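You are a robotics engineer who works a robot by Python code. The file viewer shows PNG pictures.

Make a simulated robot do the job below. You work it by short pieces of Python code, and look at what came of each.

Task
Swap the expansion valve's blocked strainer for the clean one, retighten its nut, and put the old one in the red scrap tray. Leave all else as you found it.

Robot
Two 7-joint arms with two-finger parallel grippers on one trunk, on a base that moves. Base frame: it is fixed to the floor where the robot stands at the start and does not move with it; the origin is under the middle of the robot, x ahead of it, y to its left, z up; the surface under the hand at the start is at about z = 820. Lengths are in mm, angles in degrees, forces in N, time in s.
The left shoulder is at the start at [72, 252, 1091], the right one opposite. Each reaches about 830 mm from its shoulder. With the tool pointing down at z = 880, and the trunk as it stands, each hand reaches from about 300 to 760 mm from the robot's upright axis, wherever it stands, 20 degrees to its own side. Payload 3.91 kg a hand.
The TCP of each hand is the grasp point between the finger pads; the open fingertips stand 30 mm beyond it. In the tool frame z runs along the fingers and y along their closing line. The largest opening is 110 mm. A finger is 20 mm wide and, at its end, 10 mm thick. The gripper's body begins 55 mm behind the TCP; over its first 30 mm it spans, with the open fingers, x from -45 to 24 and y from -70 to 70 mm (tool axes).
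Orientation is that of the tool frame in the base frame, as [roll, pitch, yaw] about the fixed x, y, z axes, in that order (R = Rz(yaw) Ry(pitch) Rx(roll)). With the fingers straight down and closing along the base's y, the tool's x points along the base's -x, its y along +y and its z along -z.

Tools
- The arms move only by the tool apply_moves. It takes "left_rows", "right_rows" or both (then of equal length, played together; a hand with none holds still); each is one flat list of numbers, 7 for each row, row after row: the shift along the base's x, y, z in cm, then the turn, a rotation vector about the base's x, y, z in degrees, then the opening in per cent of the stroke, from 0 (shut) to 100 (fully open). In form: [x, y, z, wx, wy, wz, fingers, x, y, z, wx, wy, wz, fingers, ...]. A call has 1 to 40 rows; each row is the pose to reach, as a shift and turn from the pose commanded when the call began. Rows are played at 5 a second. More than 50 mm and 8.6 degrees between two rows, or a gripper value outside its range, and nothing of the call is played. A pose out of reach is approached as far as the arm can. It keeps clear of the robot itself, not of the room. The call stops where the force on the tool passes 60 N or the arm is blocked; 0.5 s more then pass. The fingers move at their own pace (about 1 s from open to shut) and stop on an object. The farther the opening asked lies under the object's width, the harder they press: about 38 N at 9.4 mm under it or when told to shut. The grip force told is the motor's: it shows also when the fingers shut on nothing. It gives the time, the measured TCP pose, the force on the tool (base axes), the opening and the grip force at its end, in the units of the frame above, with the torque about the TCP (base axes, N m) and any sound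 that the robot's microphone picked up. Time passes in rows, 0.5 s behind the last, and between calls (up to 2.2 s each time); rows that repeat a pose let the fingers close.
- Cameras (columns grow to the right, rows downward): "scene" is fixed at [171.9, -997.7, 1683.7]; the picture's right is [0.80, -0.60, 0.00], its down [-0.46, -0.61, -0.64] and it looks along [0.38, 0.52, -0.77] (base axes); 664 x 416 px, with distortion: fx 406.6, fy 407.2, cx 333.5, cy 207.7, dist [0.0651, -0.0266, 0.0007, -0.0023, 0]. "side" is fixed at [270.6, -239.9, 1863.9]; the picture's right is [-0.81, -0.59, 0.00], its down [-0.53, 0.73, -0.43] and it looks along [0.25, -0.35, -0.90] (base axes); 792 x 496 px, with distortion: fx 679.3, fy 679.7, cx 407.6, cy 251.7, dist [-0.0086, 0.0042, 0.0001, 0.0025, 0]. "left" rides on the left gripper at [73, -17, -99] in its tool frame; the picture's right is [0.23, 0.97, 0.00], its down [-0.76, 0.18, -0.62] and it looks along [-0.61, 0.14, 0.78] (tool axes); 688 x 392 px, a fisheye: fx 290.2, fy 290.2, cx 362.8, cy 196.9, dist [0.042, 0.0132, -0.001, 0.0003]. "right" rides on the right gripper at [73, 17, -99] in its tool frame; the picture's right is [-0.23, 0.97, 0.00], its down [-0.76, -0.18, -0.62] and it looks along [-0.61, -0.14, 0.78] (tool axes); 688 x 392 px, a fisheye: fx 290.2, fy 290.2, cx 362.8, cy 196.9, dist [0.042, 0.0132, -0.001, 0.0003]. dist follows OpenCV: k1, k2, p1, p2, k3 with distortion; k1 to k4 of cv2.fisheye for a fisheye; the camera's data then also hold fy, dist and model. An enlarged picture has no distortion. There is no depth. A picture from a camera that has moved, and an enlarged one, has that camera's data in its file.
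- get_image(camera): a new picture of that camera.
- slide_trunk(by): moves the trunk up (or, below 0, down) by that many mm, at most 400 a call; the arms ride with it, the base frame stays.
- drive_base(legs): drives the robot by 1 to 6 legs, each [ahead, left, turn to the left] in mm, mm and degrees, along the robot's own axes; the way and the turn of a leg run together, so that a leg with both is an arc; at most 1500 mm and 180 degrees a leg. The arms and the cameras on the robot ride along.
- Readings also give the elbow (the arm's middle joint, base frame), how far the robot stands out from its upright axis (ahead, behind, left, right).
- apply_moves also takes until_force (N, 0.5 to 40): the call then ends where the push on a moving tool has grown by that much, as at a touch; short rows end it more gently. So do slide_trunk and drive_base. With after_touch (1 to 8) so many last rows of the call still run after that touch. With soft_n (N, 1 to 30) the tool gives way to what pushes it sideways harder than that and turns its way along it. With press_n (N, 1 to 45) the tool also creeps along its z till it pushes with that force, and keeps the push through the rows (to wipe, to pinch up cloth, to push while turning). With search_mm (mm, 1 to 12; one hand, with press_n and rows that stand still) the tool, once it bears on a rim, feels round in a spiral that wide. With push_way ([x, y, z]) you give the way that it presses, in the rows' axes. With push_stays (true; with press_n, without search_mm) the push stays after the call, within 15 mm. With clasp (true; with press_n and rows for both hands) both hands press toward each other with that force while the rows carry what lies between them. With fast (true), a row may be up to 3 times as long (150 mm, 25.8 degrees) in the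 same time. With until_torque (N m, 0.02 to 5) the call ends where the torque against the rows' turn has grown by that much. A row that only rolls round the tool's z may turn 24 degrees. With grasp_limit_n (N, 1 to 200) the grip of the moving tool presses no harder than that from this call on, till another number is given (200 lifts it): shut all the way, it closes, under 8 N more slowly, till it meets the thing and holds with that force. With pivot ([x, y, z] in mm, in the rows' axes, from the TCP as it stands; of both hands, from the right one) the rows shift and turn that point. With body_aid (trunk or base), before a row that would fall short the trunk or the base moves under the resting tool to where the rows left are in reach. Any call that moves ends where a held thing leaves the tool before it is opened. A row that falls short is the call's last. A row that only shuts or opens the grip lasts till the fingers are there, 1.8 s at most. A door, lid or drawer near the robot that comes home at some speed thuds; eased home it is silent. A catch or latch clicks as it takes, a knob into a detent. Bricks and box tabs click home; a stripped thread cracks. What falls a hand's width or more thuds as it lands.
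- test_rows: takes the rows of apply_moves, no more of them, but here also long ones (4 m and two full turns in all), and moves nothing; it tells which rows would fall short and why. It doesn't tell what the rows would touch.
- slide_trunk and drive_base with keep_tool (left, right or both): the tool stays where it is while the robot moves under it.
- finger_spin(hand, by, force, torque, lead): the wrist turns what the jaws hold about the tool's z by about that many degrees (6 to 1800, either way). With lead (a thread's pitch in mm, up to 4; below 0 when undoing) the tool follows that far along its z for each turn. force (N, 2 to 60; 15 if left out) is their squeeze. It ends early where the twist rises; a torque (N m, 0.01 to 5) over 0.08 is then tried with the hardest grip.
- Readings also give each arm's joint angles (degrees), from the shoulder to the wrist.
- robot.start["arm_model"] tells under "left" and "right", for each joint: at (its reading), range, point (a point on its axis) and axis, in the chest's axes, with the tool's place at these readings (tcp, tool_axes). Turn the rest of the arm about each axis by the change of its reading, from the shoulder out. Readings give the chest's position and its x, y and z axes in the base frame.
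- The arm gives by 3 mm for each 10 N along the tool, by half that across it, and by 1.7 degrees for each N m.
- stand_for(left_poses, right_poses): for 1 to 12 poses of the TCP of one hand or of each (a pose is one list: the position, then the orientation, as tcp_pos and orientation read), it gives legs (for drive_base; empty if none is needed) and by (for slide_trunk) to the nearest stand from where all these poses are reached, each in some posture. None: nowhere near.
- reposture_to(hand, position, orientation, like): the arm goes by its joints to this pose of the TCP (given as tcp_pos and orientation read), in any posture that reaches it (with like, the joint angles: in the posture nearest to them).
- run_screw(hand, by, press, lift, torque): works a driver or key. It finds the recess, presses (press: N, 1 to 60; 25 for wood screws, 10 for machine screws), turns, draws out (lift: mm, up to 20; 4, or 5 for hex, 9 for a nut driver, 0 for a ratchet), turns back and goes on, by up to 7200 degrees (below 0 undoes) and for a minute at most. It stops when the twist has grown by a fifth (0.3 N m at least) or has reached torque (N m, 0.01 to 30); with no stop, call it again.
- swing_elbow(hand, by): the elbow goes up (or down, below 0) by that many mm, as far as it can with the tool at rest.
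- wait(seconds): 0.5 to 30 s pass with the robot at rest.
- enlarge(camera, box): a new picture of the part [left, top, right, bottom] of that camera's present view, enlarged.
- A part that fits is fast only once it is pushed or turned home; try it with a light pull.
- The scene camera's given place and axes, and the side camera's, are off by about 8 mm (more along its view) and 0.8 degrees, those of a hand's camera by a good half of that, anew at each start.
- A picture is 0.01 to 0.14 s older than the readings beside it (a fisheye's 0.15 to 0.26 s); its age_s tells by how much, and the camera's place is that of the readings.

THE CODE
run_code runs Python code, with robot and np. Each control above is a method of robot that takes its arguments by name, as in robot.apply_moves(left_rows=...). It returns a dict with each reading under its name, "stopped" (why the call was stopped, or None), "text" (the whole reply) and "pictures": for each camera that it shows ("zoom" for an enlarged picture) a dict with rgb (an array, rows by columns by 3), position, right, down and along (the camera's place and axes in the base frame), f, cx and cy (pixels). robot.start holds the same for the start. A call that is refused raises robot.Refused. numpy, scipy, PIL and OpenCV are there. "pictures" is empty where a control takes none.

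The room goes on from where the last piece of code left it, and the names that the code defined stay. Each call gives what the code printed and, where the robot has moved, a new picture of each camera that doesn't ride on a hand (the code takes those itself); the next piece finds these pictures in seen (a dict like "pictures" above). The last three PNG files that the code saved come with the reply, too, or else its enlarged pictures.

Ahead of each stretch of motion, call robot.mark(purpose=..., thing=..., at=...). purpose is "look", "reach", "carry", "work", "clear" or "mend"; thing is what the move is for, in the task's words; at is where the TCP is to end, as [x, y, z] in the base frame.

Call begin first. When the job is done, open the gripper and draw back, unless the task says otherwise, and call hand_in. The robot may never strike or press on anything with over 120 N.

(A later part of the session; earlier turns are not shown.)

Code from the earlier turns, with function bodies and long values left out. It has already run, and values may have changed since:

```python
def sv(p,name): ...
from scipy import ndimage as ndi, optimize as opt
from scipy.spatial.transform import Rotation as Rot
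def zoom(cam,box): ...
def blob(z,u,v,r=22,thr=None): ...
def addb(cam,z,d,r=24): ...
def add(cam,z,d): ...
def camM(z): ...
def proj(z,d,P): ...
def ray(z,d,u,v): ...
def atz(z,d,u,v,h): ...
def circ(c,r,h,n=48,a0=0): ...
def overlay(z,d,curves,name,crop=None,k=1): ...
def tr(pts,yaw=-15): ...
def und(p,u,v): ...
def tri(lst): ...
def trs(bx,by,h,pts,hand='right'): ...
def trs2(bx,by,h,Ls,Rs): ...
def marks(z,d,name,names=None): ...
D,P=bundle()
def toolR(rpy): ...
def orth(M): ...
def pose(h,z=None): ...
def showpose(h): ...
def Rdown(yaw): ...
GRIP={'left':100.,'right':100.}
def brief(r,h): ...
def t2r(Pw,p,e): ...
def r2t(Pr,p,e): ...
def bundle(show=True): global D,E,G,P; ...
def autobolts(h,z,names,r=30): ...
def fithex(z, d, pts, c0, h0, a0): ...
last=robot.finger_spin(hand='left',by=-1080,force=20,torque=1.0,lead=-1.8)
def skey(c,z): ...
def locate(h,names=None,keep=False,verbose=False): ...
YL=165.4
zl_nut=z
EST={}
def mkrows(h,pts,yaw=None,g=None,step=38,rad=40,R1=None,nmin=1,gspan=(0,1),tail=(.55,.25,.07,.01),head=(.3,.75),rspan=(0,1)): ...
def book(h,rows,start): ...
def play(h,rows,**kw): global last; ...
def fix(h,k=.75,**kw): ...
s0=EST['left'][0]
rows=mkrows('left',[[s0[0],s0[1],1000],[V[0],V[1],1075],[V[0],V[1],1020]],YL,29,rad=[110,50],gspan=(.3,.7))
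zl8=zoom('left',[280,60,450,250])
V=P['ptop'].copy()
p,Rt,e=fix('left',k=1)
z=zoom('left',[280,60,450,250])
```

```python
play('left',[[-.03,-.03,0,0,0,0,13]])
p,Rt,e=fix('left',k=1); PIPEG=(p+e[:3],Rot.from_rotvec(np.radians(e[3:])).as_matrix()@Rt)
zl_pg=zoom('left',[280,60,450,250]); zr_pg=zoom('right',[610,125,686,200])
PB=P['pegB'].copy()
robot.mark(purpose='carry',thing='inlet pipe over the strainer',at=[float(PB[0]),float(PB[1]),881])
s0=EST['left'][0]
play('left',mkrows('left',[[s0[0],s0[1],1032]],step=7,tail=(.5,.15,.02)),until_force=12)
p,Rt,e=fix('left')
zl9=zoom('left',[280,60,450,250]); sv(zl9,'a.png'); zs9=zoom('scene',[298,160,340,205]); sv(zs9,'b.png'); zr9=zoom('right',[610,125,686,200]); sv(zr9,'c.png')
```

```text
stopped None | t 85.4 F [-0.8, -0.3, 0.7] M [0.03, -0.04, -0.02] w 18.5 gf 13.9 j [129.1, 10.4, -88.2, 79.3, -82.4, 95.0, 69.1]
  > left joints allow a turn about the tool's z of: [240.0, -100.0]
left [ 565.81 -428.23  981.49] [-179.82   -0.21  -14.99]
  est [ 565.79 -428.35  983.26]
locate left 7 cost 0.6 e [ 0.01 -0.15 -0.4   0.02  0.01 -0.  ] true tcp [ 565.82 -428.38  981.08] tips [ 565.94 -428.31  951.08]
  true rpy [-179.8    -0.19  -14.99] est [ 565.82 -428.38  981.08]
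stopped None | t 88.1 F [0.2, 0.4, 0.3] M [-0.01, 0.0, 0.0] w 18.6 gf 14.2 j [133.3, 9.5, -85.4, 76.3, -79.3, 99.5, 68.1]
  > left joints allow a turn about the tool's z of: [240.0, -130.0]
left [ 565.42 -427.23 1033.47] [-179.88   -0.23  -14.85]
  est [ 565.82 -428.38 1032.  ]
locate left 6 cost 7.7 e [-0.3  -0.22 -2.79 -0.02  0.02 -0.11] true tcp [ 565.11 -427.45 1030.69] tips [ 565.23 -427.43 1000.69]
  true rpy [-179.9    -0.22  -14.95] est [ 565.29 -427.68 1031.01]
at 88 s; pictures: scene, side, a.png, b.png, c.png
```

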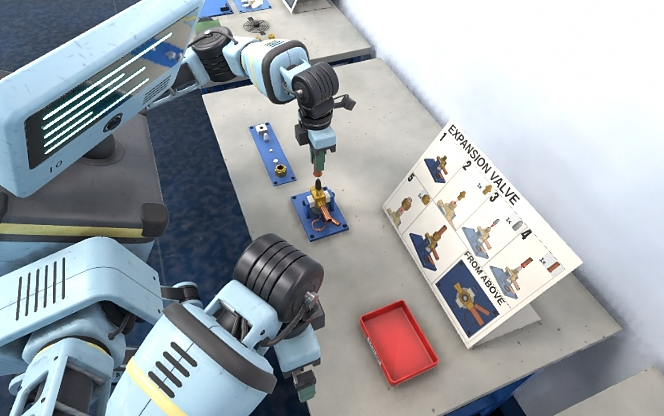

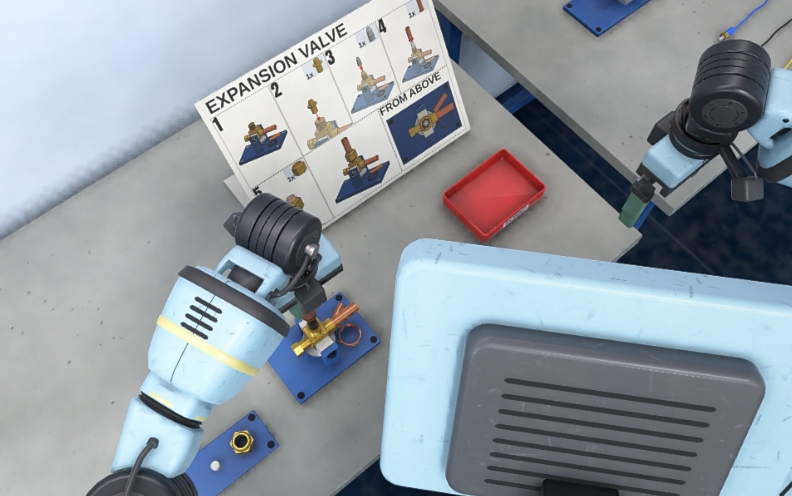

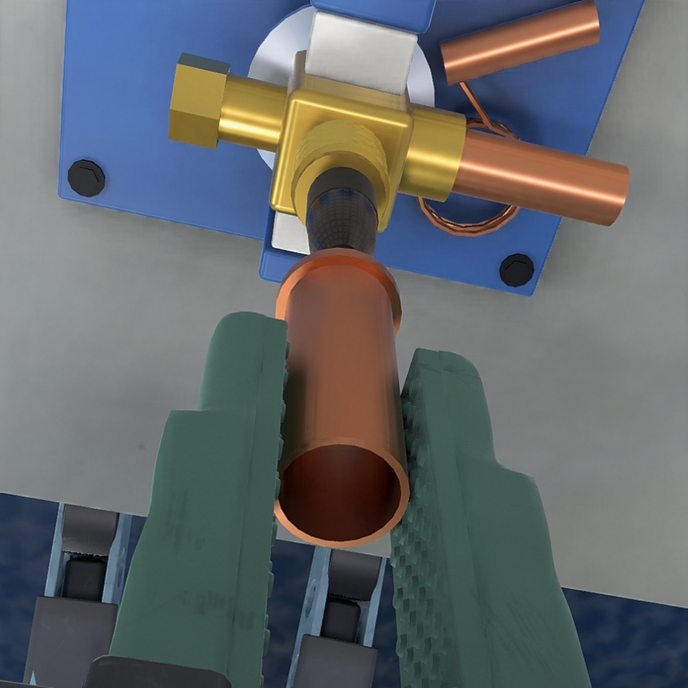

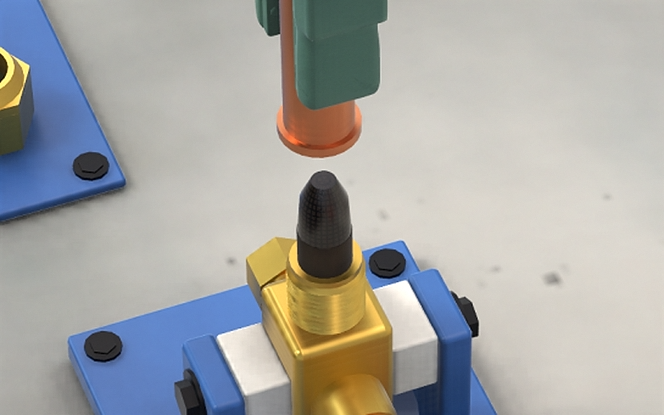

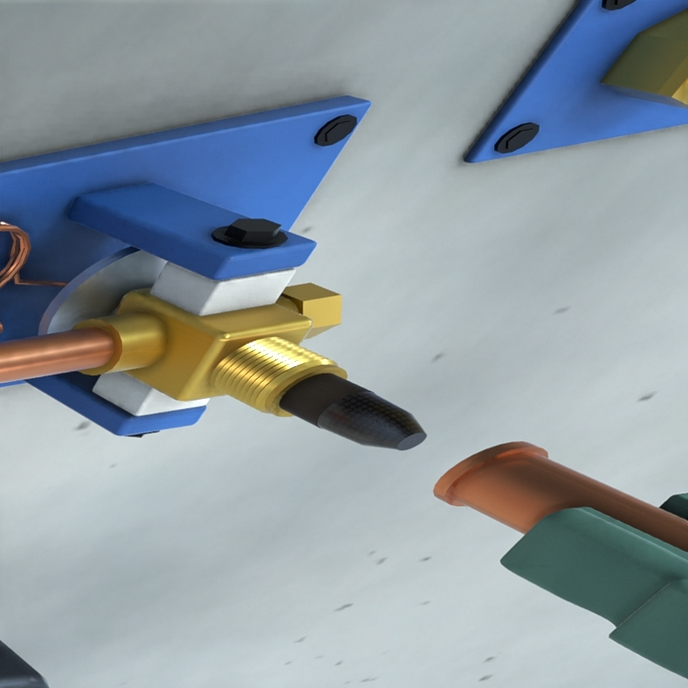

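```python
print('old tip',tri([(zs9,D['scene'],322.5,178.5),(zr9,D['right'],412,441)]))
EST['left']=(np.array([*EST['left'][0][:2],1032.3]),EST['left'][1])
rows=mkrows('left',[[PB[0]+.2,PB[1],1025],[PB[0]+.2,PB[1],894]],rad=110)
play('left',rows)
p,Rt,e=fix('left',k=1,verbose=True)
z=zoom('left',[280,40,450,230]); 
def pipe_now(p,Rt,e,dz,r):
    g,Rg=PIPEG; loc=(circ(V,r,dz)-g)@Rg
    return p+loc@Rt.T
overlay(z,D['left'],[t2r(circ(PB,6.3,PB[2]),p,e),t2r(circ(PB,7.5,822),p,e),pipe_now(p,Rt,e,927,11),pipe_now(p,Rt,e,V[2],9.45)],'a.png',None,1.5)
print('pipe bottom',r2t(pipe_now(p,Rt,e,924.3,0)[0],p,e),'peg',PB)
zs=zoom('scene',[260,140,300,180]); overlay(zs,D['scene'],[circ(PB,6.3,PB[2]),r2t(pipe_now(p,Rt,e,927,11),p,e)],'b.png',None,1.5)
```

```text
old tip [ 564.15757847 -429.70393738  956.57660686]
stopped stopped in row 5 (left hand): the held thing left the tool; the commanded pose is now the measured one | t 89.4 F [-0.7, 0.8, -0.2] M [-0.02, -0.02, 0.0] w 14.5 gf 0.0 j [132.4, 33.5, -84.8, 98.9, -78.3, 100.0, 66.6]
  > left joints allow a turn about the tool's z of: [240.0, -110.0]
  > heard: thud
  > stopped in row 5 (left hand): the held thing left the tool; the commanded pose is now the measured one
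left [ 570.04 -285.74 1026.98] [-179.95   -0.32  -14.88]
  est [ 570.04 -285.74 1026.98]
   sNR area 0.53 d [  30.5 -154.8]
   sFR area 0.32 d [-33.9 176.9]
locate left 0 cost 0.0 e [0. 0. 0. 0. 0. 0.] true tcp [ 570.04 -285.74 1026.98] tips [ 570.21 -285.77  996.98]
  true rpy [-179.95   -0.32  -14.88] est [ 570.04 -285.74 1026.98]
pipe bottom [[ 569.93282097 -285.95476801  970.19359052]] peg [ 575.65674284 -192.59224238  828.6467181 ]
at 89 s; pictures: scene, side, a.png, b.png
```

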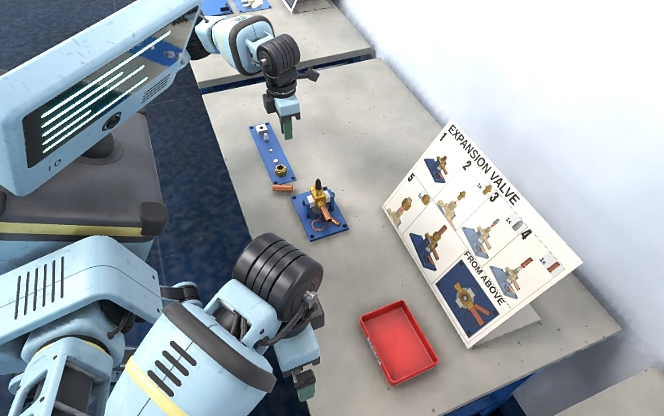

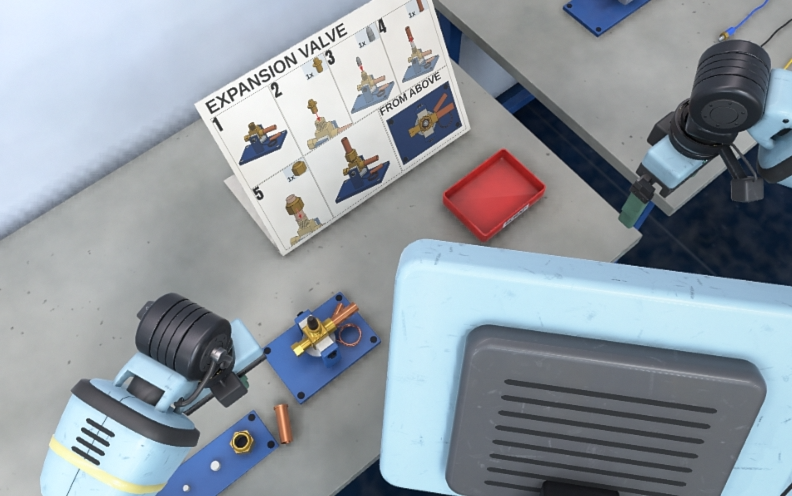

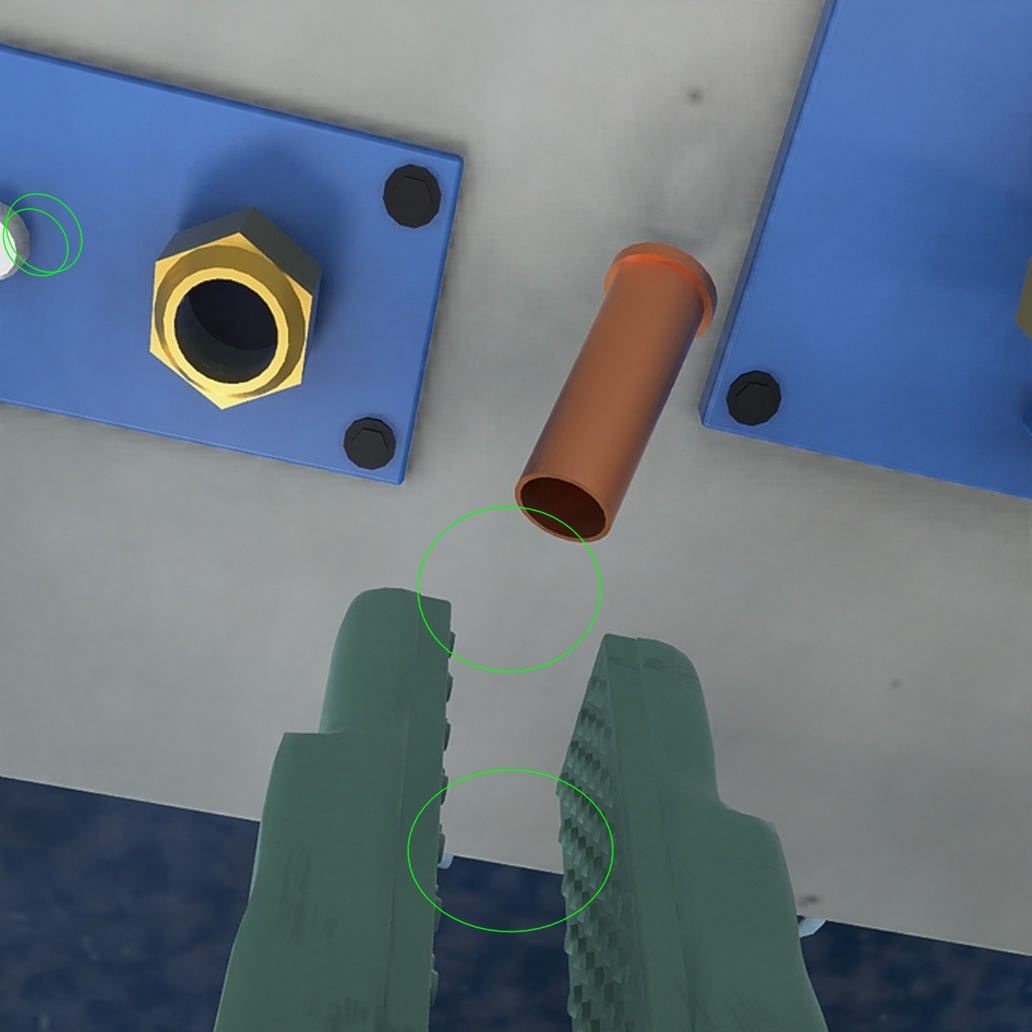

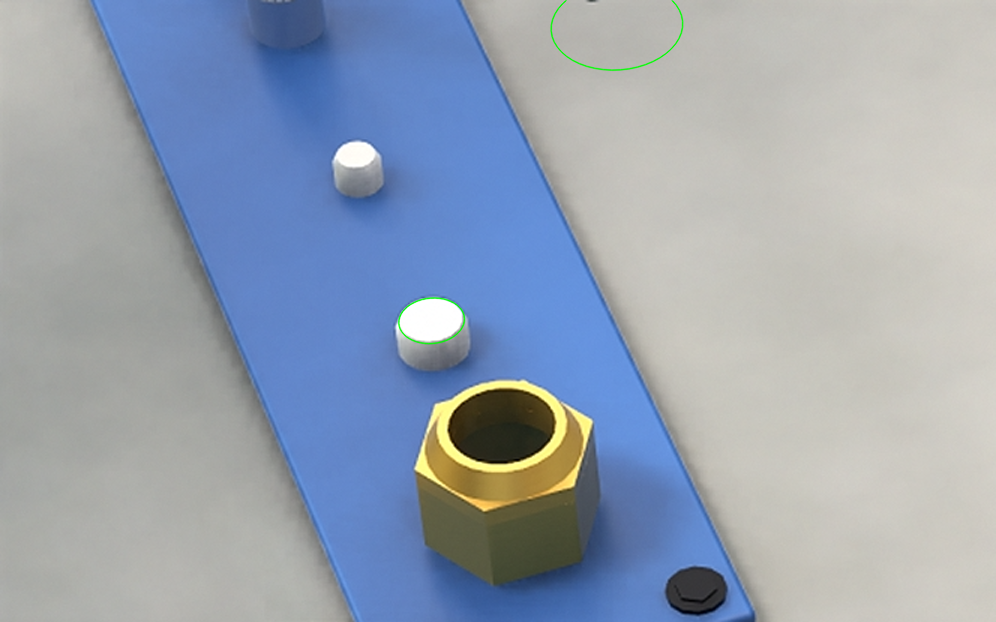

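```python
r=robot.get_image(camera='left'); sv(r['pictures']['left'],'a.png')
zd10=zoom('side',[215,370,345,480]); sv(zd10,'b.png')
zs10=zoom('scene',[250,155,330,225]); sv(zs10,'c.png')
showpose('left')
```

```text
left [ 570.04 -285.74 1026.98] [-179.95   -0.32  -14.88]
at 89 s; pictures: a.png, b.png, c.png
```

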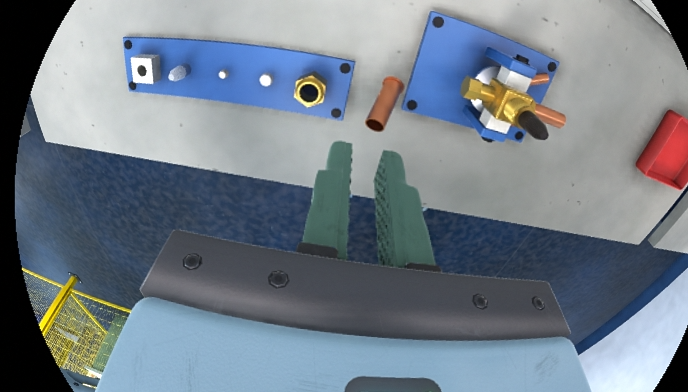

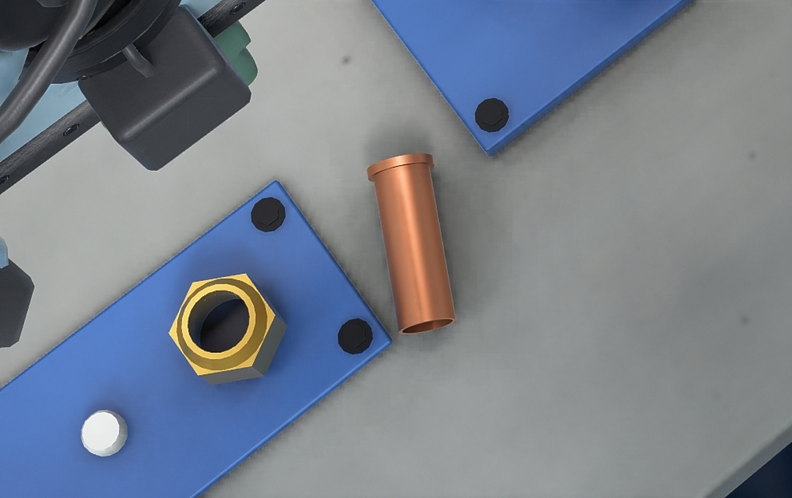

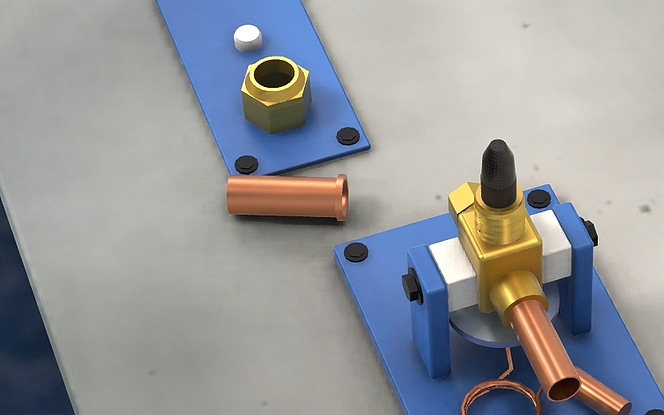

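```python
robot.mark(purpose='mend',thing='inlet pipe over the strainer',at=[535,-300,852])
last=robot.wait(seconds=0.5); brief(last,'left')
p,Rt,e=fix('left',k=1,verbose=True)
zl11=zoom('left',[300,40,470,200]); sv(zl11,'a.png'); st11=(p,Rt,e)
zd11=zoom('side',[215,370,345,480]); sv(zd11,'b.png')
zs11=zoom('scene',[250,155,330,225]); sv(zs11,'c.png')
```

```text
stopped None | t 90.0 F [0.5, -0.5, 0.1] M [-0.01, 0.02, 0.0] w 14.5 gf 0.0 j [132.4, 33.6, -84.8, 98.9, -78.3, 100.0, 66.6]
  > left_mean force: [-0.33, -0.34, 0.12]
  > right_mean force: [-0.66, 0.37, 0.09]
left [ 570.05 -285.75 1027.07] [-179.96   -0.33  -14.89]
   vNL area 1.04 d [-2.5  1.2]
   vNR area 1.08 d [ 3.7 -1.9]
   vFL area 1.04 d [-2.3 -6. ]
   vFR area 1.11 d [ 5.1 -6.3]
   sNL area 1.05 d [-7.3  6.2]
   sNR area 1.05 d [-5.4  3.7]
   sFL area 1.06 d [-9.7  5.3]
   sFR area 1.02 d [-8.2  1.2]
locate left 8 cost 4.9 e [-0.15 -0.78 -1.37  0.03  0.04 -0.2 ] true tcp [ 569.91 -286.53 1025.7 ] tips [ 570.06 -286.54  995.7 ]
  true rpy [-179.94   -0.28  -15.08] est [ 569.91 -286.53 1025.7 ]
at 90 s; pictures: scene, side, a.png, b.png, c.png
```

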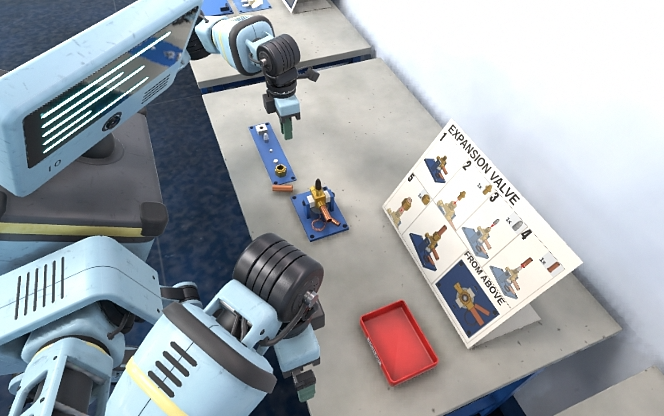

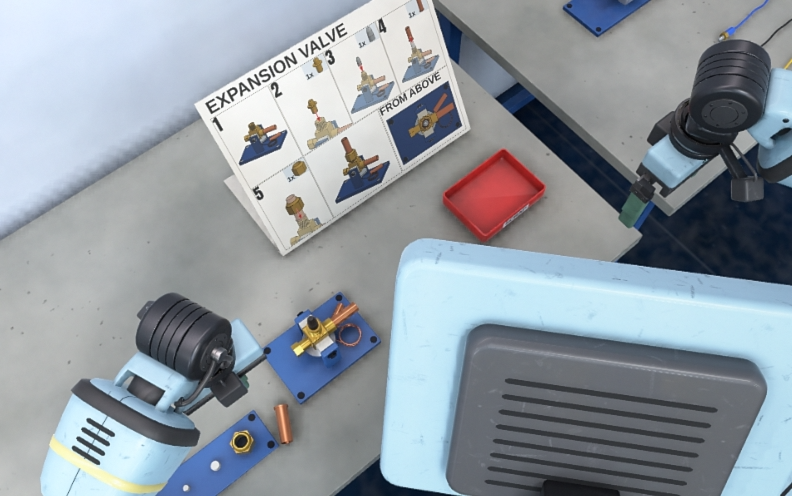

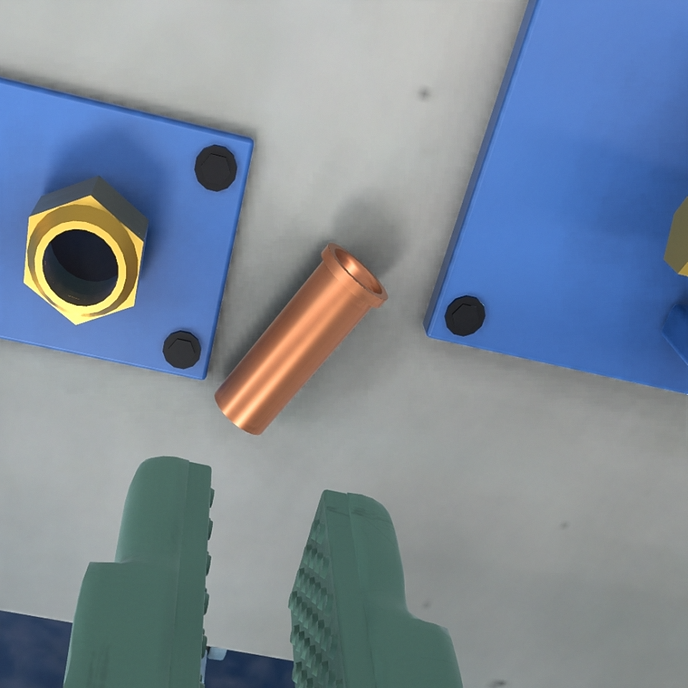

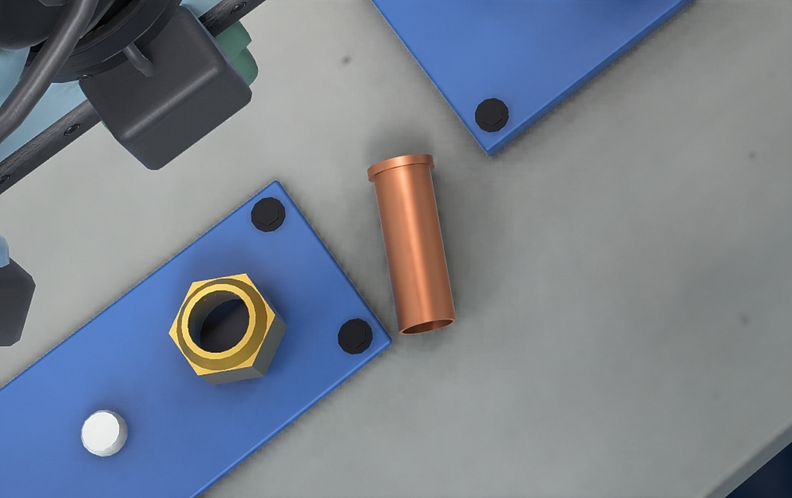

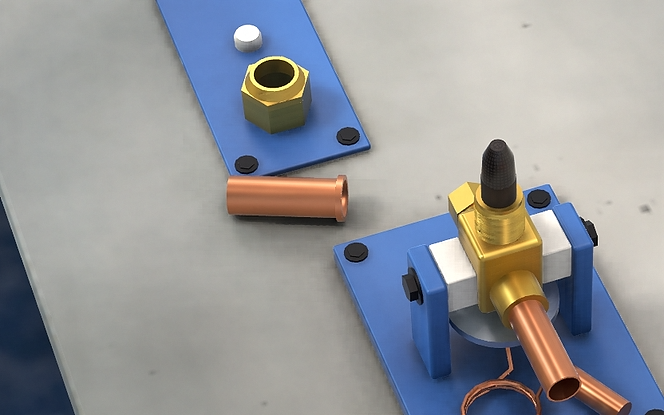

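```python
AM=robot.start['arm_model']
def fk(h,q,allp=False):
    m=AM[h]; R_=np.eye(3); t=np.zeros(3); pts=[]
    for a0,pt,ax,qi in zip(m['at'],m['point'],m['axis'],q):
        pt=np.array(pt); ax=np.array(ax)/np.linalg.norm(ax); pts.append(R_@pt+t)
        Ri=Rot.from_rotvec(np.radians(qi-a0)*ax).as_matrix()
        t=t+R_@(pt-Ri@pt); R_=R_@Ri
    C=np.array(last['chest axes']).T; c=np.array(last['chest position'])
    pos=c+C@(R_@np.array(m['tcp'])+t); Rt=C@R_@np.array(m['tool_axes']).T
    return (pos,Rt,[c+C@x for x in pts]) if allp else (pos,Rt)
for h in('left','right'):
    a,b=fk(h,last[h+'_joint angles']); print(np.round(a,1),np.round(Rot.from_matrix(b).as_euler('xyz',degrees=True),1))
def ik(h,pos,Rt,q0,w=.02,margin=6):
    rg=np.array(AM[h]['range'])
    def res(q):
        a,b=fk(h,q); return np.r_[a-pos,3*np.degrees(Rot.from_matrix(b@Rt.T).as_rotvec()),w*(q-q0)]
    lo,hi=rg[:,0]+margin,rg[:,1]-margin
    s=opt.least_squares(res,np.clip(q0,lo+1,hi-1),bounds=(lo,hi),max_nfev=60); return s.x,np.linalg.norm(s.fun[:6])
qR=np.array(last['right_joint angles'])
for yaw in (-14.6,15,45):
    for seed in ([130,10,88,80,82,-95,100],[90,50,60,90,110,-100,60],[60,40,30,90,120,-100,60],[130,10,-88,80,82,-95,100],[90,30,-60,80,100,-95,30],list(qR)):
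        q,er=ik('right',np.array([560,-435,1040.]),Rdown(yaw),np.array(seed,float))
        print(yaw,np.round(q),round(er,1),np.round(fk('right',q,True)[2][3]))
p,Rt,e=st11
def rayl(z,st,u,v,h='left'):
    o,w=ray(z,D[h],u,v); a=r2t([o,o+w],st[0],st[2]); return a[0],a[1]-a[0]
def tri2(rs):
    A=np.zeros((3,3));b=np.zeros(3)
    for o,w in rs:
        M=np.eye(3)-np.outer(w,w); A+=M;b+=M@o
    x=np.linalg.solve(A,b); return x,[round(float(np.linalg.norm(np.cross(x-o,w))),2) for o,w in rs]
PF,r1=tri2([rayl(zl11,st11,357.5,271),ray(zs11,D['scene'],344.5,198),ray(zd11,D['side'],400,163.5)])
PO,r2=tri2([rayl(zl11,st11,237.5,415),ray(zs11,D['scene'],228,195.5),ray(zd11,D['side'],427,326)])
print(PF,r1,PO,r2,np.linalg.norm(PF-PO))
```

```text
[ 569.8 -286.3 1025.8] [-180.    -0.2  -14.9]
[ 259.4 -797.8 1126.3] [-180.    -0.   165.2]
-14.6 [ 125.    7.  -72.   75.   90. -109.   69.] 0.0 [ 368. -655. 1130.]
-14.6 [ 125.    7.  -72.   75.   90. -109.   69.] 0.0 [ 368. -655. 1130.]
-14.6 [ 125.    7.  -72.   75.   90. -109.   69.] 0.0 [ 368. -655. 1130.]
-14.6 [ 130.    8.  -79.   75.   97. -104.   69.] 0.0 [ 363. -660. 1154.]
-14.6 [ 125.    7.  -72.   75.   90. -109.   69.] 0.0 [ 368. -655. 1130.]
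-14.6 [-44. 141.  90. 110. 102. -67.  72.] 118.3 [ 261. -809. 1165.]
15 [ 125.    7.  -72.   75.   90. -109.   40.] 0.0 [ 368. -655. 1130.]
15 [ 125.    7.  -72.   75.   90. -109.   40.] 0.0 [ 368. -655. 1130.]
15 [ 125.    7.  -72.   75.   90. -109.   40.] 0.0 [ 368. -655. 1130.]
15 [ 130.    8.  -79.   75.   96. -104.   39.] 0.0 [ 363. -659. 1151.]
15 [ 125.    7.  -72.   75.   90. -109.   40.] 0.0 [ 368. -655. 1130.]
15 [-44. 141.  90. 110. 102. -67.  42.] 118.3 [ 261. -809. 1165.]
45 [ 125.    7.  -72.   75.   90. -109.   10.] 0.0 [ 368. -655. 1130.]
45 [ 125.    7.  -72.   75.   90. -109.   10.] 0.0 [ 368. -655. 1130.]
45 [ 125.    7.  -72.   75.   90. -109.   10.] 0.0 [ 368. -655. 1130.]
45 [ 129.    8.  -78.   75.   95. -105.   10.] 0.0 [ 364. -659. 1149.]
45 [ 125.    7.  -72.   75.   90. -109.   10.] 0.0 [ 368. -655. 1130.]
45 [-44. 141.  90. 110. 102. -67.  12.] 118.3 [ 261. -809. 1165.]
[ 553.35080585 -316.44443991  829.07486259] [0.25, 0.05, 0.24] [ 510.58433868 -280.72599391  827.48421994] [0.39, 0.55, 0.72] 55.74323495439155
at 90 s; pictures: none, as the robot has not moved
```

```python
T=P['tip'].copy()
robot.mark(purpose='reach',thing='clean strainer',at=[float(T[0]),float(T[1]),857])
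play('left',mkrows('left',[[T[0],T[1],975],[T[0],T[1],897]],YL,25,rad=70,gspan=(0,.5)))
p,Rt,e=fix('left',k=1,keep=True,verbose=True); st12=(p,Rt,e)
zl12=zoom('left',[300,60,430,200]); overlay(zl12,D['left'],[t2r(circ(T,3.2,T[2]),p,e),t2r(circ(T,7.7,822),p,e)],'a.png',None,1.5)
qT,er=ik('right',np.array([556,-426,1045.]),Rdown(-14.6),np.array([130,8,-79,75,97,-104,69.]))
for s in np.linspace(0,1,11):
    a,b,pts=fk('right',qR+(qT-qR)*s,True); print(np.round(a),np.round(b[:,2],2),np.round(pts[3]),np.round(pts[5]))
```

```text
stopped None | t 92.5 F [0.1, 0.4, 0.1] M [0.01, -0.02, -0.03] w 25.9 gf 0.1 j [118.9, 63.1, -89.0, 108.3, -90.7, 89.9, 45.3]
  > left joints allow a turn about the tool's z of: [210.0, -120.0]
left [601.79 -95.73 897.01] [179.96  -0.08 -14.62]
  est [601.18 -95.37 897.  ]
   vNL area 1.15 d [ 8.4 -1.3]
   sNL area 1.08 d [15.9  7.8]
   sFL area 1.04 d [13.8 11.2]
   sFR area 1.11 d [ 8.9 -0.6]
locate left 4 cost 1.7 e [ 0.48  0.87 -0.01 -0.01  0.01 -0.13] true tcp [602.27 -94.86 897.  ] tips [602.3 -94.9 867. ]
  true rpy [179.95  -0.08 -14.75] est [602.27 -94.86 897.  ]
[ 259. -798. 1126.] [-0. -0. -1.] [ -31. -855. 1229.] [ 259. -798. 1316.]
[ 269. -824. 1099.] [ 0.09  0.16 -0.98] [ -32. -876. 1169.] [ 253. -855. 1285.]
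[ 293. -833. 1065.] [ 0.14  0.31 -0.94] [ -13. -889. 1112.] [ 266. -892. 1244.]
[ 330. -823. 1034.] [ 0.16  0.44 -0.88] [  25. -893. 1064.] [ 301. -906. 1202.]
[ 378. -794. 1011.] [ 0.13  0.53 -0.84] [  78. -888. 1030.] [ 353. -894. 1170.]
[ 428. -747. 1000.] [ 0.08  0.58 -0.81] [ 139. -873. 1013.] [ 414. -857. 1154.]
[ 474. -686.  999.] [ 0.01  0.57 -0.82] [ 203. -848. 1016.] [ 473. -796. 1155.]
[ 511. -618. 1007.] [-0.06  0.51 -0.86] [ 262. -812. 1035.] [ 522. -715. 1170.]
[ 535. -548. 1020.] [-0.09  0.39 -0.92] [ 311. -767. 1068.] [ 553. -622. 1194.]
[ 549. -482. 1033.] [-0.08  0.21 -0.97] [ 346. -714. 1111.] [ 564. -523. 1218.]
[ 556. -426. 1045.] [ 0. -0. -1.] [ 364. -654. 1156.] [ 556. -426. 1235.]
at 93 s; pictures: scene, side, a.png
```

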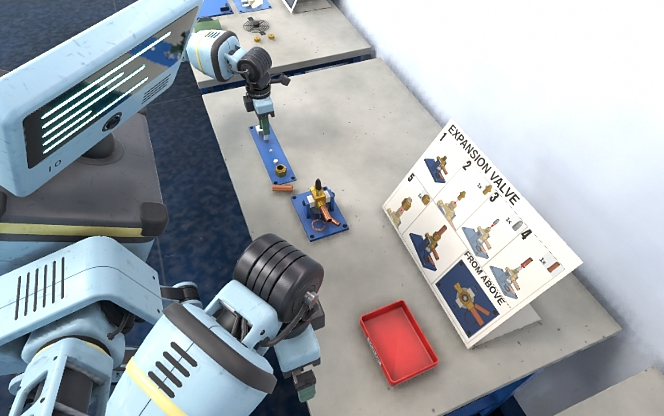

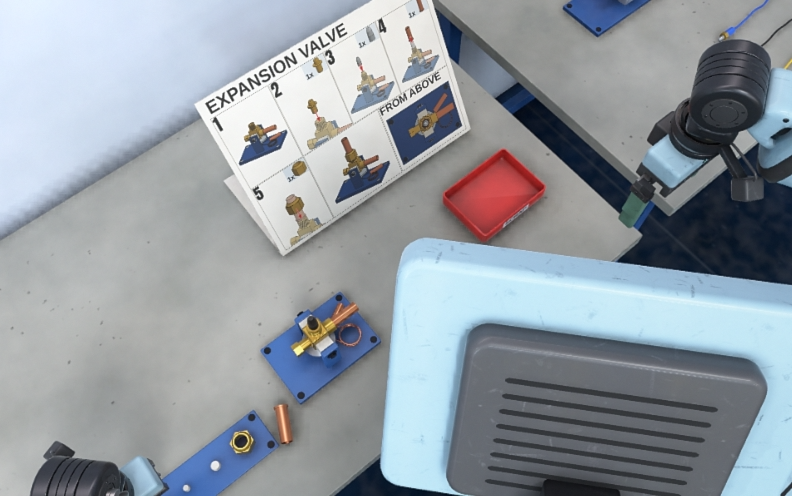

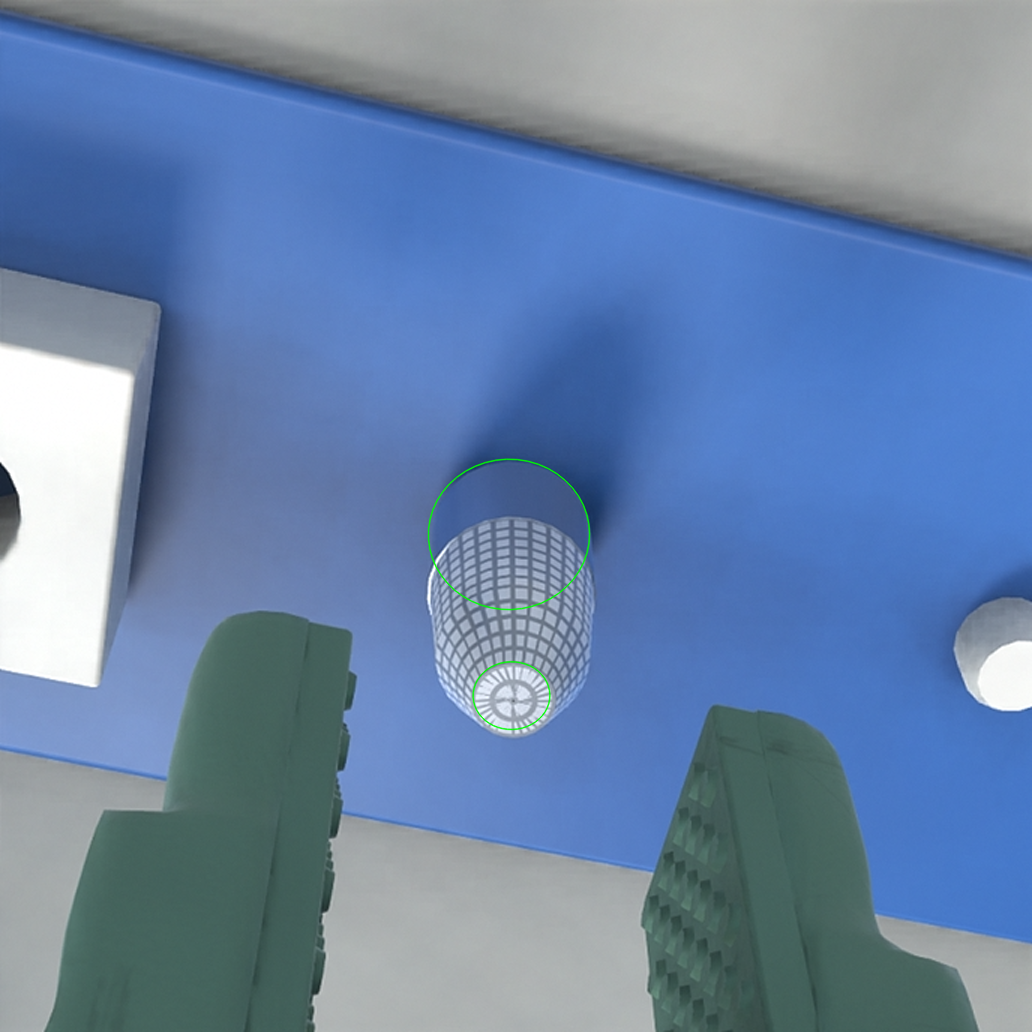

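```python
add('left',zl12,{'tip':(513.5/1.5-.17,701/1.5-.17)})
qT,er=ik('right',np.array([562,-430,1070.]),Rdown(-14.6),np.array([130,8,-76,75,94,-107,69.])); print(np.round(qT),er)
robot.mark(purpose='reach',thing='blocked strainer',at=[565.6,-428.4,961])
last=robot.reposture_to(hand='right',position=[562,-430,1070],orientation=[180,0,165.4],like=[float(x) for x in qT])
brief(last,'right')
EST.pop('right',None)
p,Rt,e=fix('right',k=1,keep=True,verbose=True)
sv(robot.get_image(camera='right')['pictures']['right'],'a.png')
```

```text
[ 131.    5.  -75.   71.   95. -108.   68.] 0.001234458536397029
stopped None | t 97.3 F [-0.4, 0.4, -0.2] M [-0.01, -0.01, 0.0] w 110.2 gf 0.0 j [132.8, 5.7, -77.8, 71.0, 98.0, -106.5, 67.8]
right [ 563.38 -430.13 1070.6 ] [179.92  -0.21 165.31]
   vNR area 1.01 d [ 9.9 15.1]
   vFL area 0.98 d [ 9.6 13.8]
   vFR area 1.02 d [ 9.8 13.6]
   sFL area 0.76 d [-0.3  3.8]
   sFR area 1.01 d [11.  13.3]
locate right 4 cost 3.2 e [-1.26 -0.25 -1.13 -0.05  0.11 -0.04] true tcp [ 562.12 -430.38 1069.48] tips [ 561.97 -430.33 1039.48]
  true rpy [179.99  -0.31 165.26] est [ 562.12 -430.38 1069.48]
at 97 s; pictures: scene, side, a.png
```

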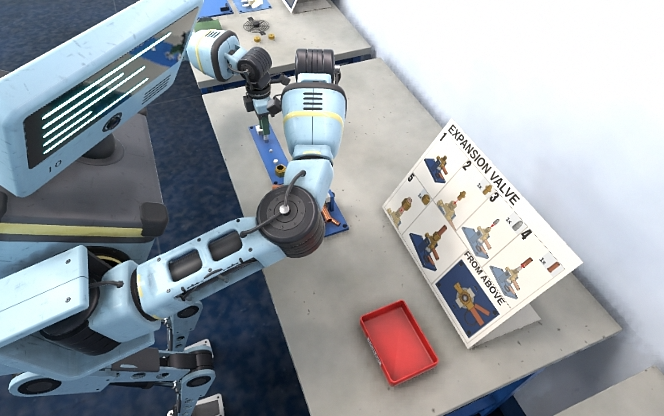

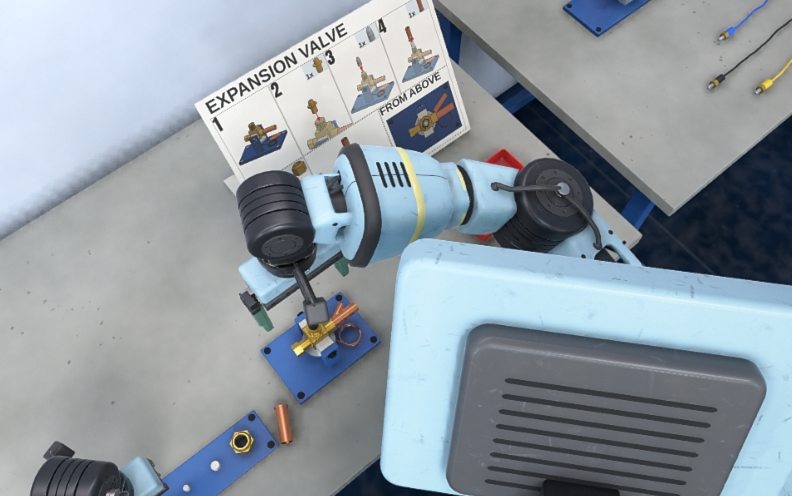

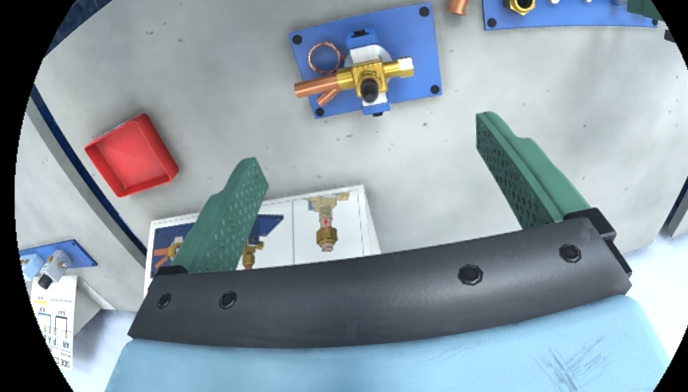

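```python
play('right',mkrows('right',[[V[0],V[1],1020],[V[0],V[1],961]],-14.6,25,step=24,gspan=(0,.75)))
p,Rt,e=fix('right',k=1,keep=True,verbose=True); st13=(p,Rt,e)
zr13=zoom('right',[300,70,440,220]); overlay(zr13,D['right'],[t2r(circ(V,3.4,955.7),p,e),t2r(circ(V,7.7,925),p,e)]+[np.array([p+Rt@[sx*G[0],sy*(last['right_grip_width']/2+G[1]),zz] for sx,zz in((1,0),(1,G[2]),(-1,G[2]),(-1,0))]) for sy in(1,-1)],'a.png',None,1.5)
sv(robot.get_image(camera='left')['pictures']['left'],'b.png')
```

```text
stopped None | t 99.3 F [0.6, 0.1, -0.5] M [-0.04, 0.01, -0.01] w 27.1 gf 0.1 j [124.7, 8.1, -85.9, 77.9, 93.2, -95.7, 70.0]
  > right joints allow a turn about the tool's z of: [100.0, -240.0]
right [ 564.81 -429.28  963.18] [-179.9    -0.04  165.33]
  est [ 565.62 -428.41  961.  ]
   vNL area 1.03 d [-8.1 12. ]
   vNR area 1.04 d [-21.   13.9]
   vFL area 1.02 d [-7.3 16. ]
   vFR area 1.05 d [-12.3  15.3]
   sFR area 1.04 d [-0.7  7.6]
locate right 5 cost 5.5 e [-0.12  1.16 -2.13  0.01 -0.03 -0.01] true tcp [ 564.69 -428.12  961.05] tips [ 564.67 -428.16  931.05]
  true rpy [-179.92   -0.01  165.32] est [ 564.69 -428.12  961.05]
at 99 s; pictures: scene, side, a.png, b.png
```

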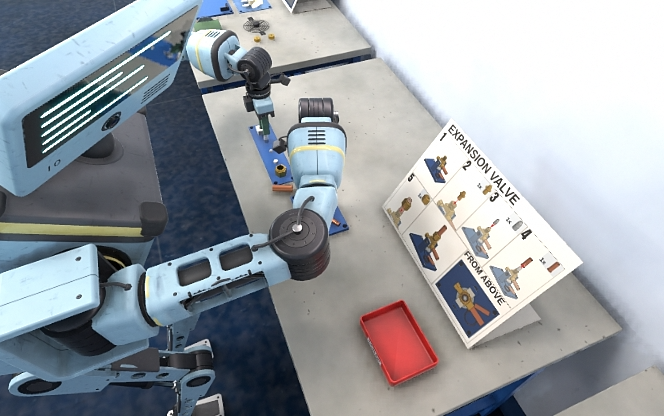

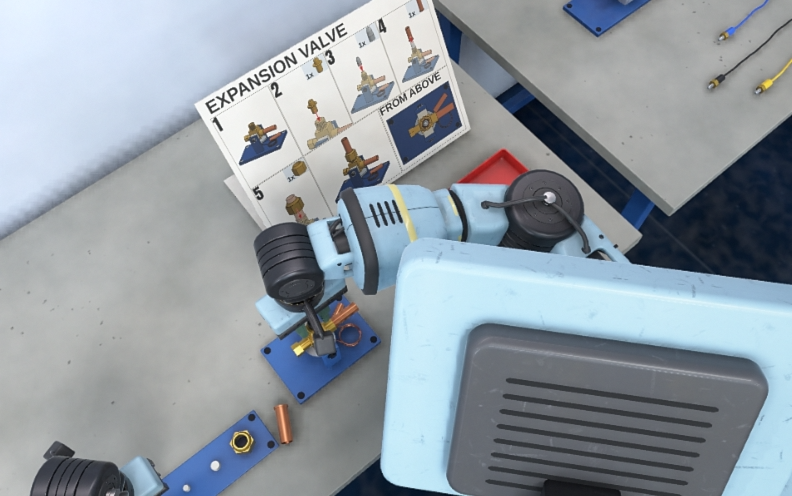

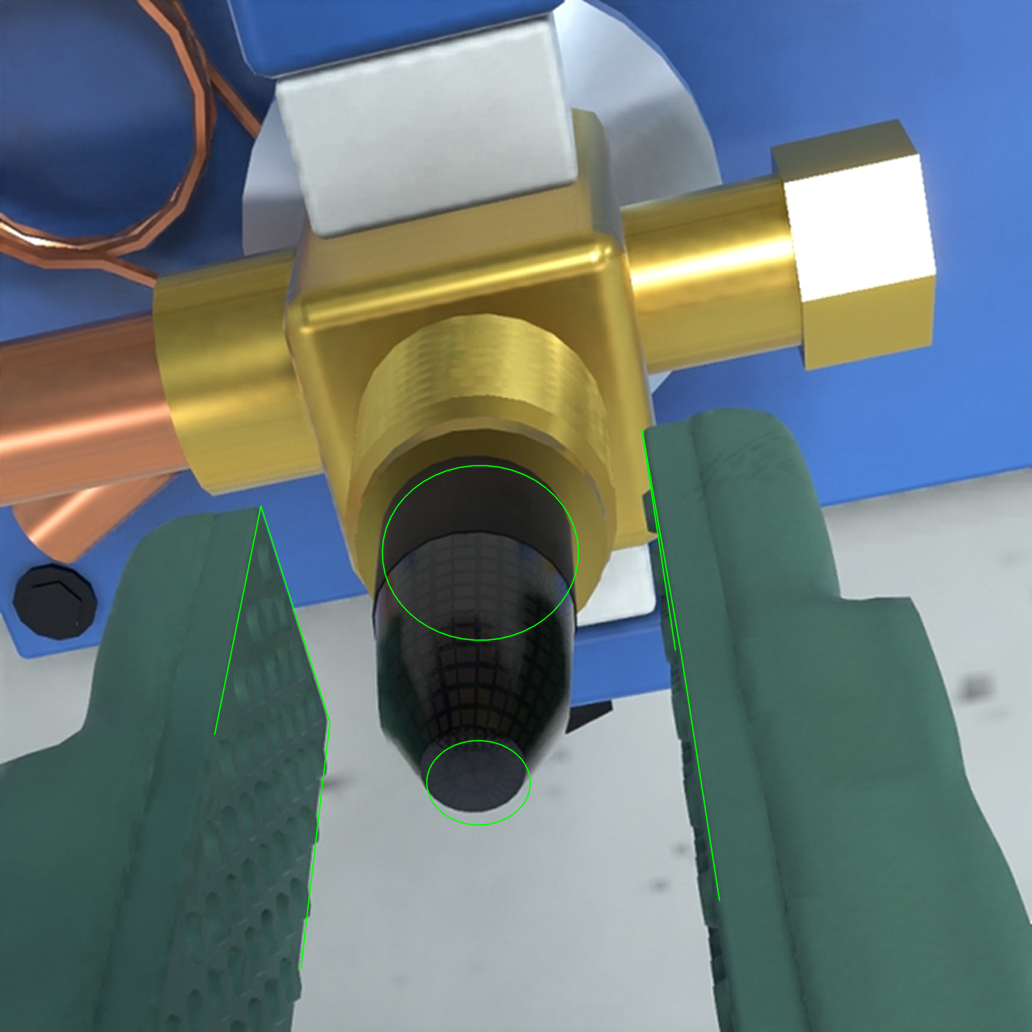

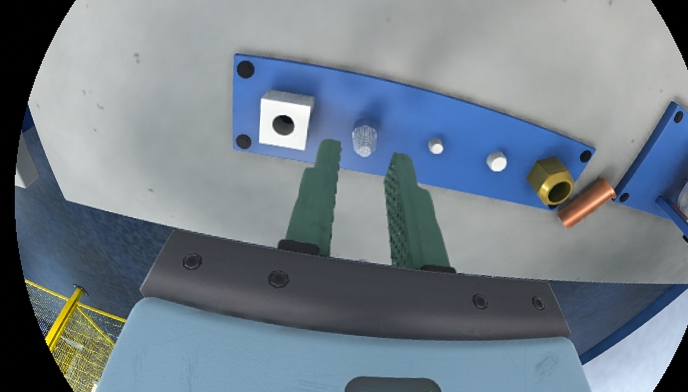

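```python
add('right',zr13,{'otip':(473/1.5-.17,774/1.5-.17)}); add('scene',zs9,{'otip':(322.5,178.5)})
play('right',[[.05,-.04,-.1,0,0,0,9]])
robot.mark(purpose='work',thing='blocked strainer',at=[565.3,-428.5,990])
s0=EST['right'][0]
play('right',mkrows('right',[[s0[0],s0[1],990]],step=5,tail=(.5,.1)),until_force=25)
p,Rt,e=fix('right',keep=True); st14=(p,Rt,e)
zr14=zoom('right',[300,60,440,210]); sv(zr14,'a.png')
zd14=zoom('side',[285,298,345,348]); sv(zd14,'b.png')
```

```text
stopped None | t 99.9 F [-0.4, -0.1, -1.1] M [-0.01, -0.02, -0.02] w 14.3 gf 16.6 j [124.5, 8.1, -85.9, 77.7, 93.1, -95.6, 69.8]
  > right joints allow a turn about the tool's z of: [100.0, -240.0]
right [ 566.07 -428.92  960.5 ] [-179.86    0.05  165.39]
  est [ 565.19 -428.52  960.05]
stopped None | t 101.9 F [-0.5, -0.7, -0.5] M [0.02, 0.01, -0.01] w 14.3 gf 16.2 j [126.8, 7.6, -83.9, 76.4, 94.7, -98.3, 69.4]
  > right joints allow a turn about the tool's z of: [100.0, -240.0]
right [ 566.07 -428.67  989.55] [-179.9     0.02  165.28]
  est [ 565.19 -428.52  990.  ]
locate right 4 cost 4.3 e [-0.39  0.44 -2.11 -0.03  0.02  0.02] true tcp [ 565.69 -428.23  987.45] tips [ 565.67 -428.3   957.45]
  true rpy [-179.87    0.    165.3 ] est [ 565.56 -428.3   988.09]
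at 102 s; pictures: scene, side, a.png, b.png
```

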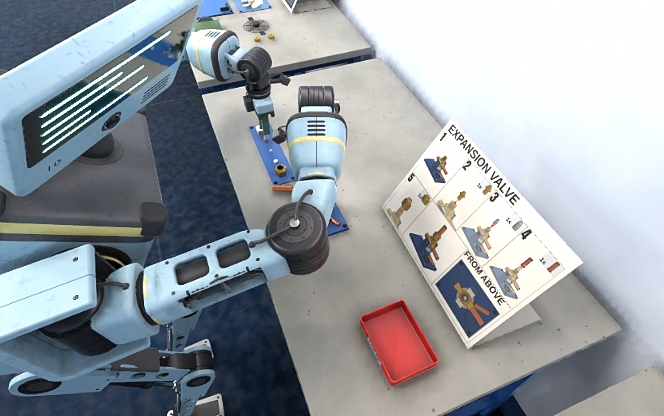

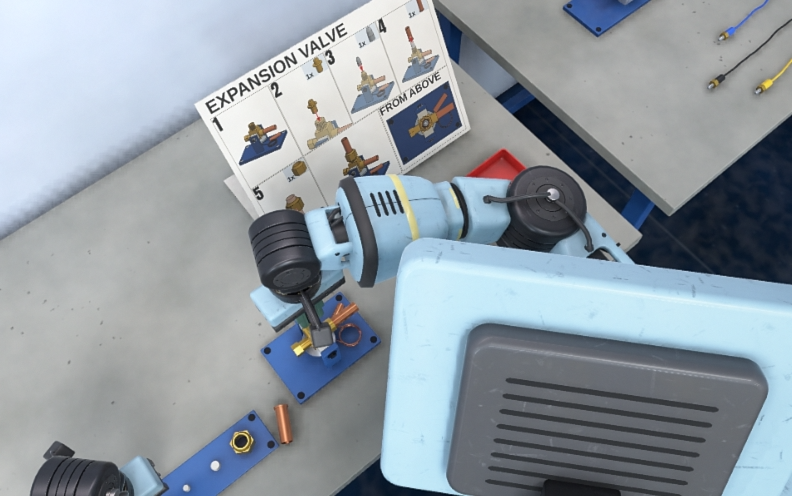

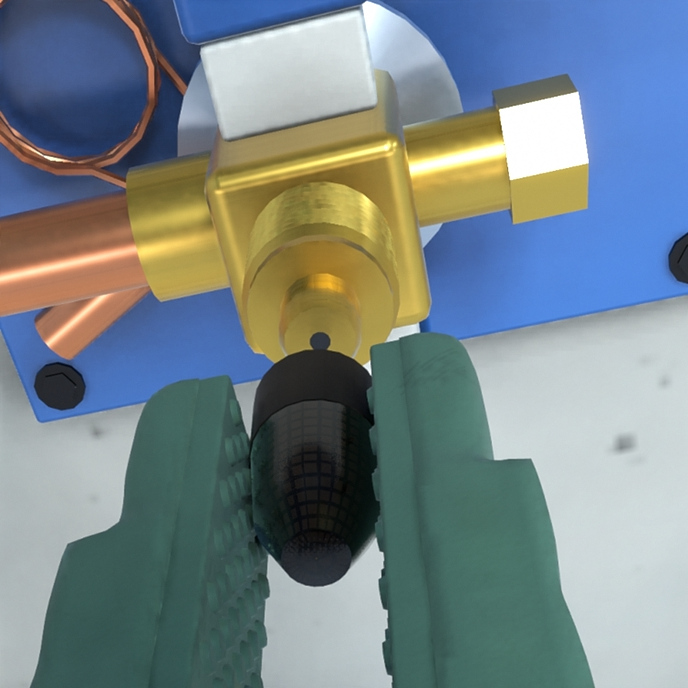

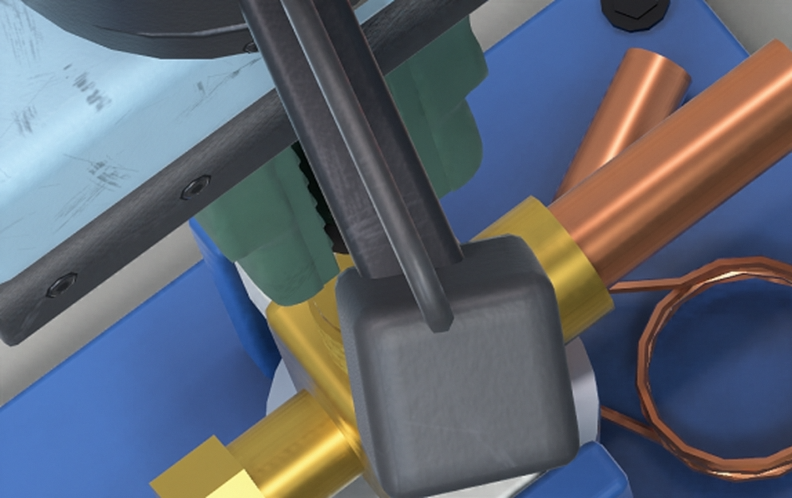

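```python
add('right',zr14,{'spig':(320,341.3)})
TR=np.array([492,-815.])
robot.mark(purpose='carry',thing='blocked strainer',at=[492,-815,857])
EST['right']=(np.array([*EST['right'][0][:2],989.5]),EST['right'][1])
rows=mkrows('right',[[*TR,990],[*TR,868]],g=3,rad=110,step=32,gspan=(0,.02))
print(robot.test_rows(right_rows=[float(x) for x in rows.ravel()])['text'])
play('right',rows)
sv(robot.get_image(camera='right')['pictures']['right'],'a.png')
zd15=zoom('side',[285,298,345,348]); sv(zd15,'b.png')
zs15=zoom('scene',[298,160,340,205]); sv(zs15,'c.png')
```

```text
every row is in reach
stopped None | t 106.2 F [-0.2, 0.0, -0.3] M [-0.01, -0.04, 0.0] w 14.1 gf 37.7 j [112.9, 55.8, -85.4, 85.3, 86.0, -88.2, 29.3]
  > right joints allow a turn about the tool's z of: [140.0, -200.0]
right [ 492.48 -814.45  870.08] [-179.95    0.21  165.38]
  est [ 492. -815.  868.]
at 106 s; pictures: scene, side, a.png, b.png, c.png
```

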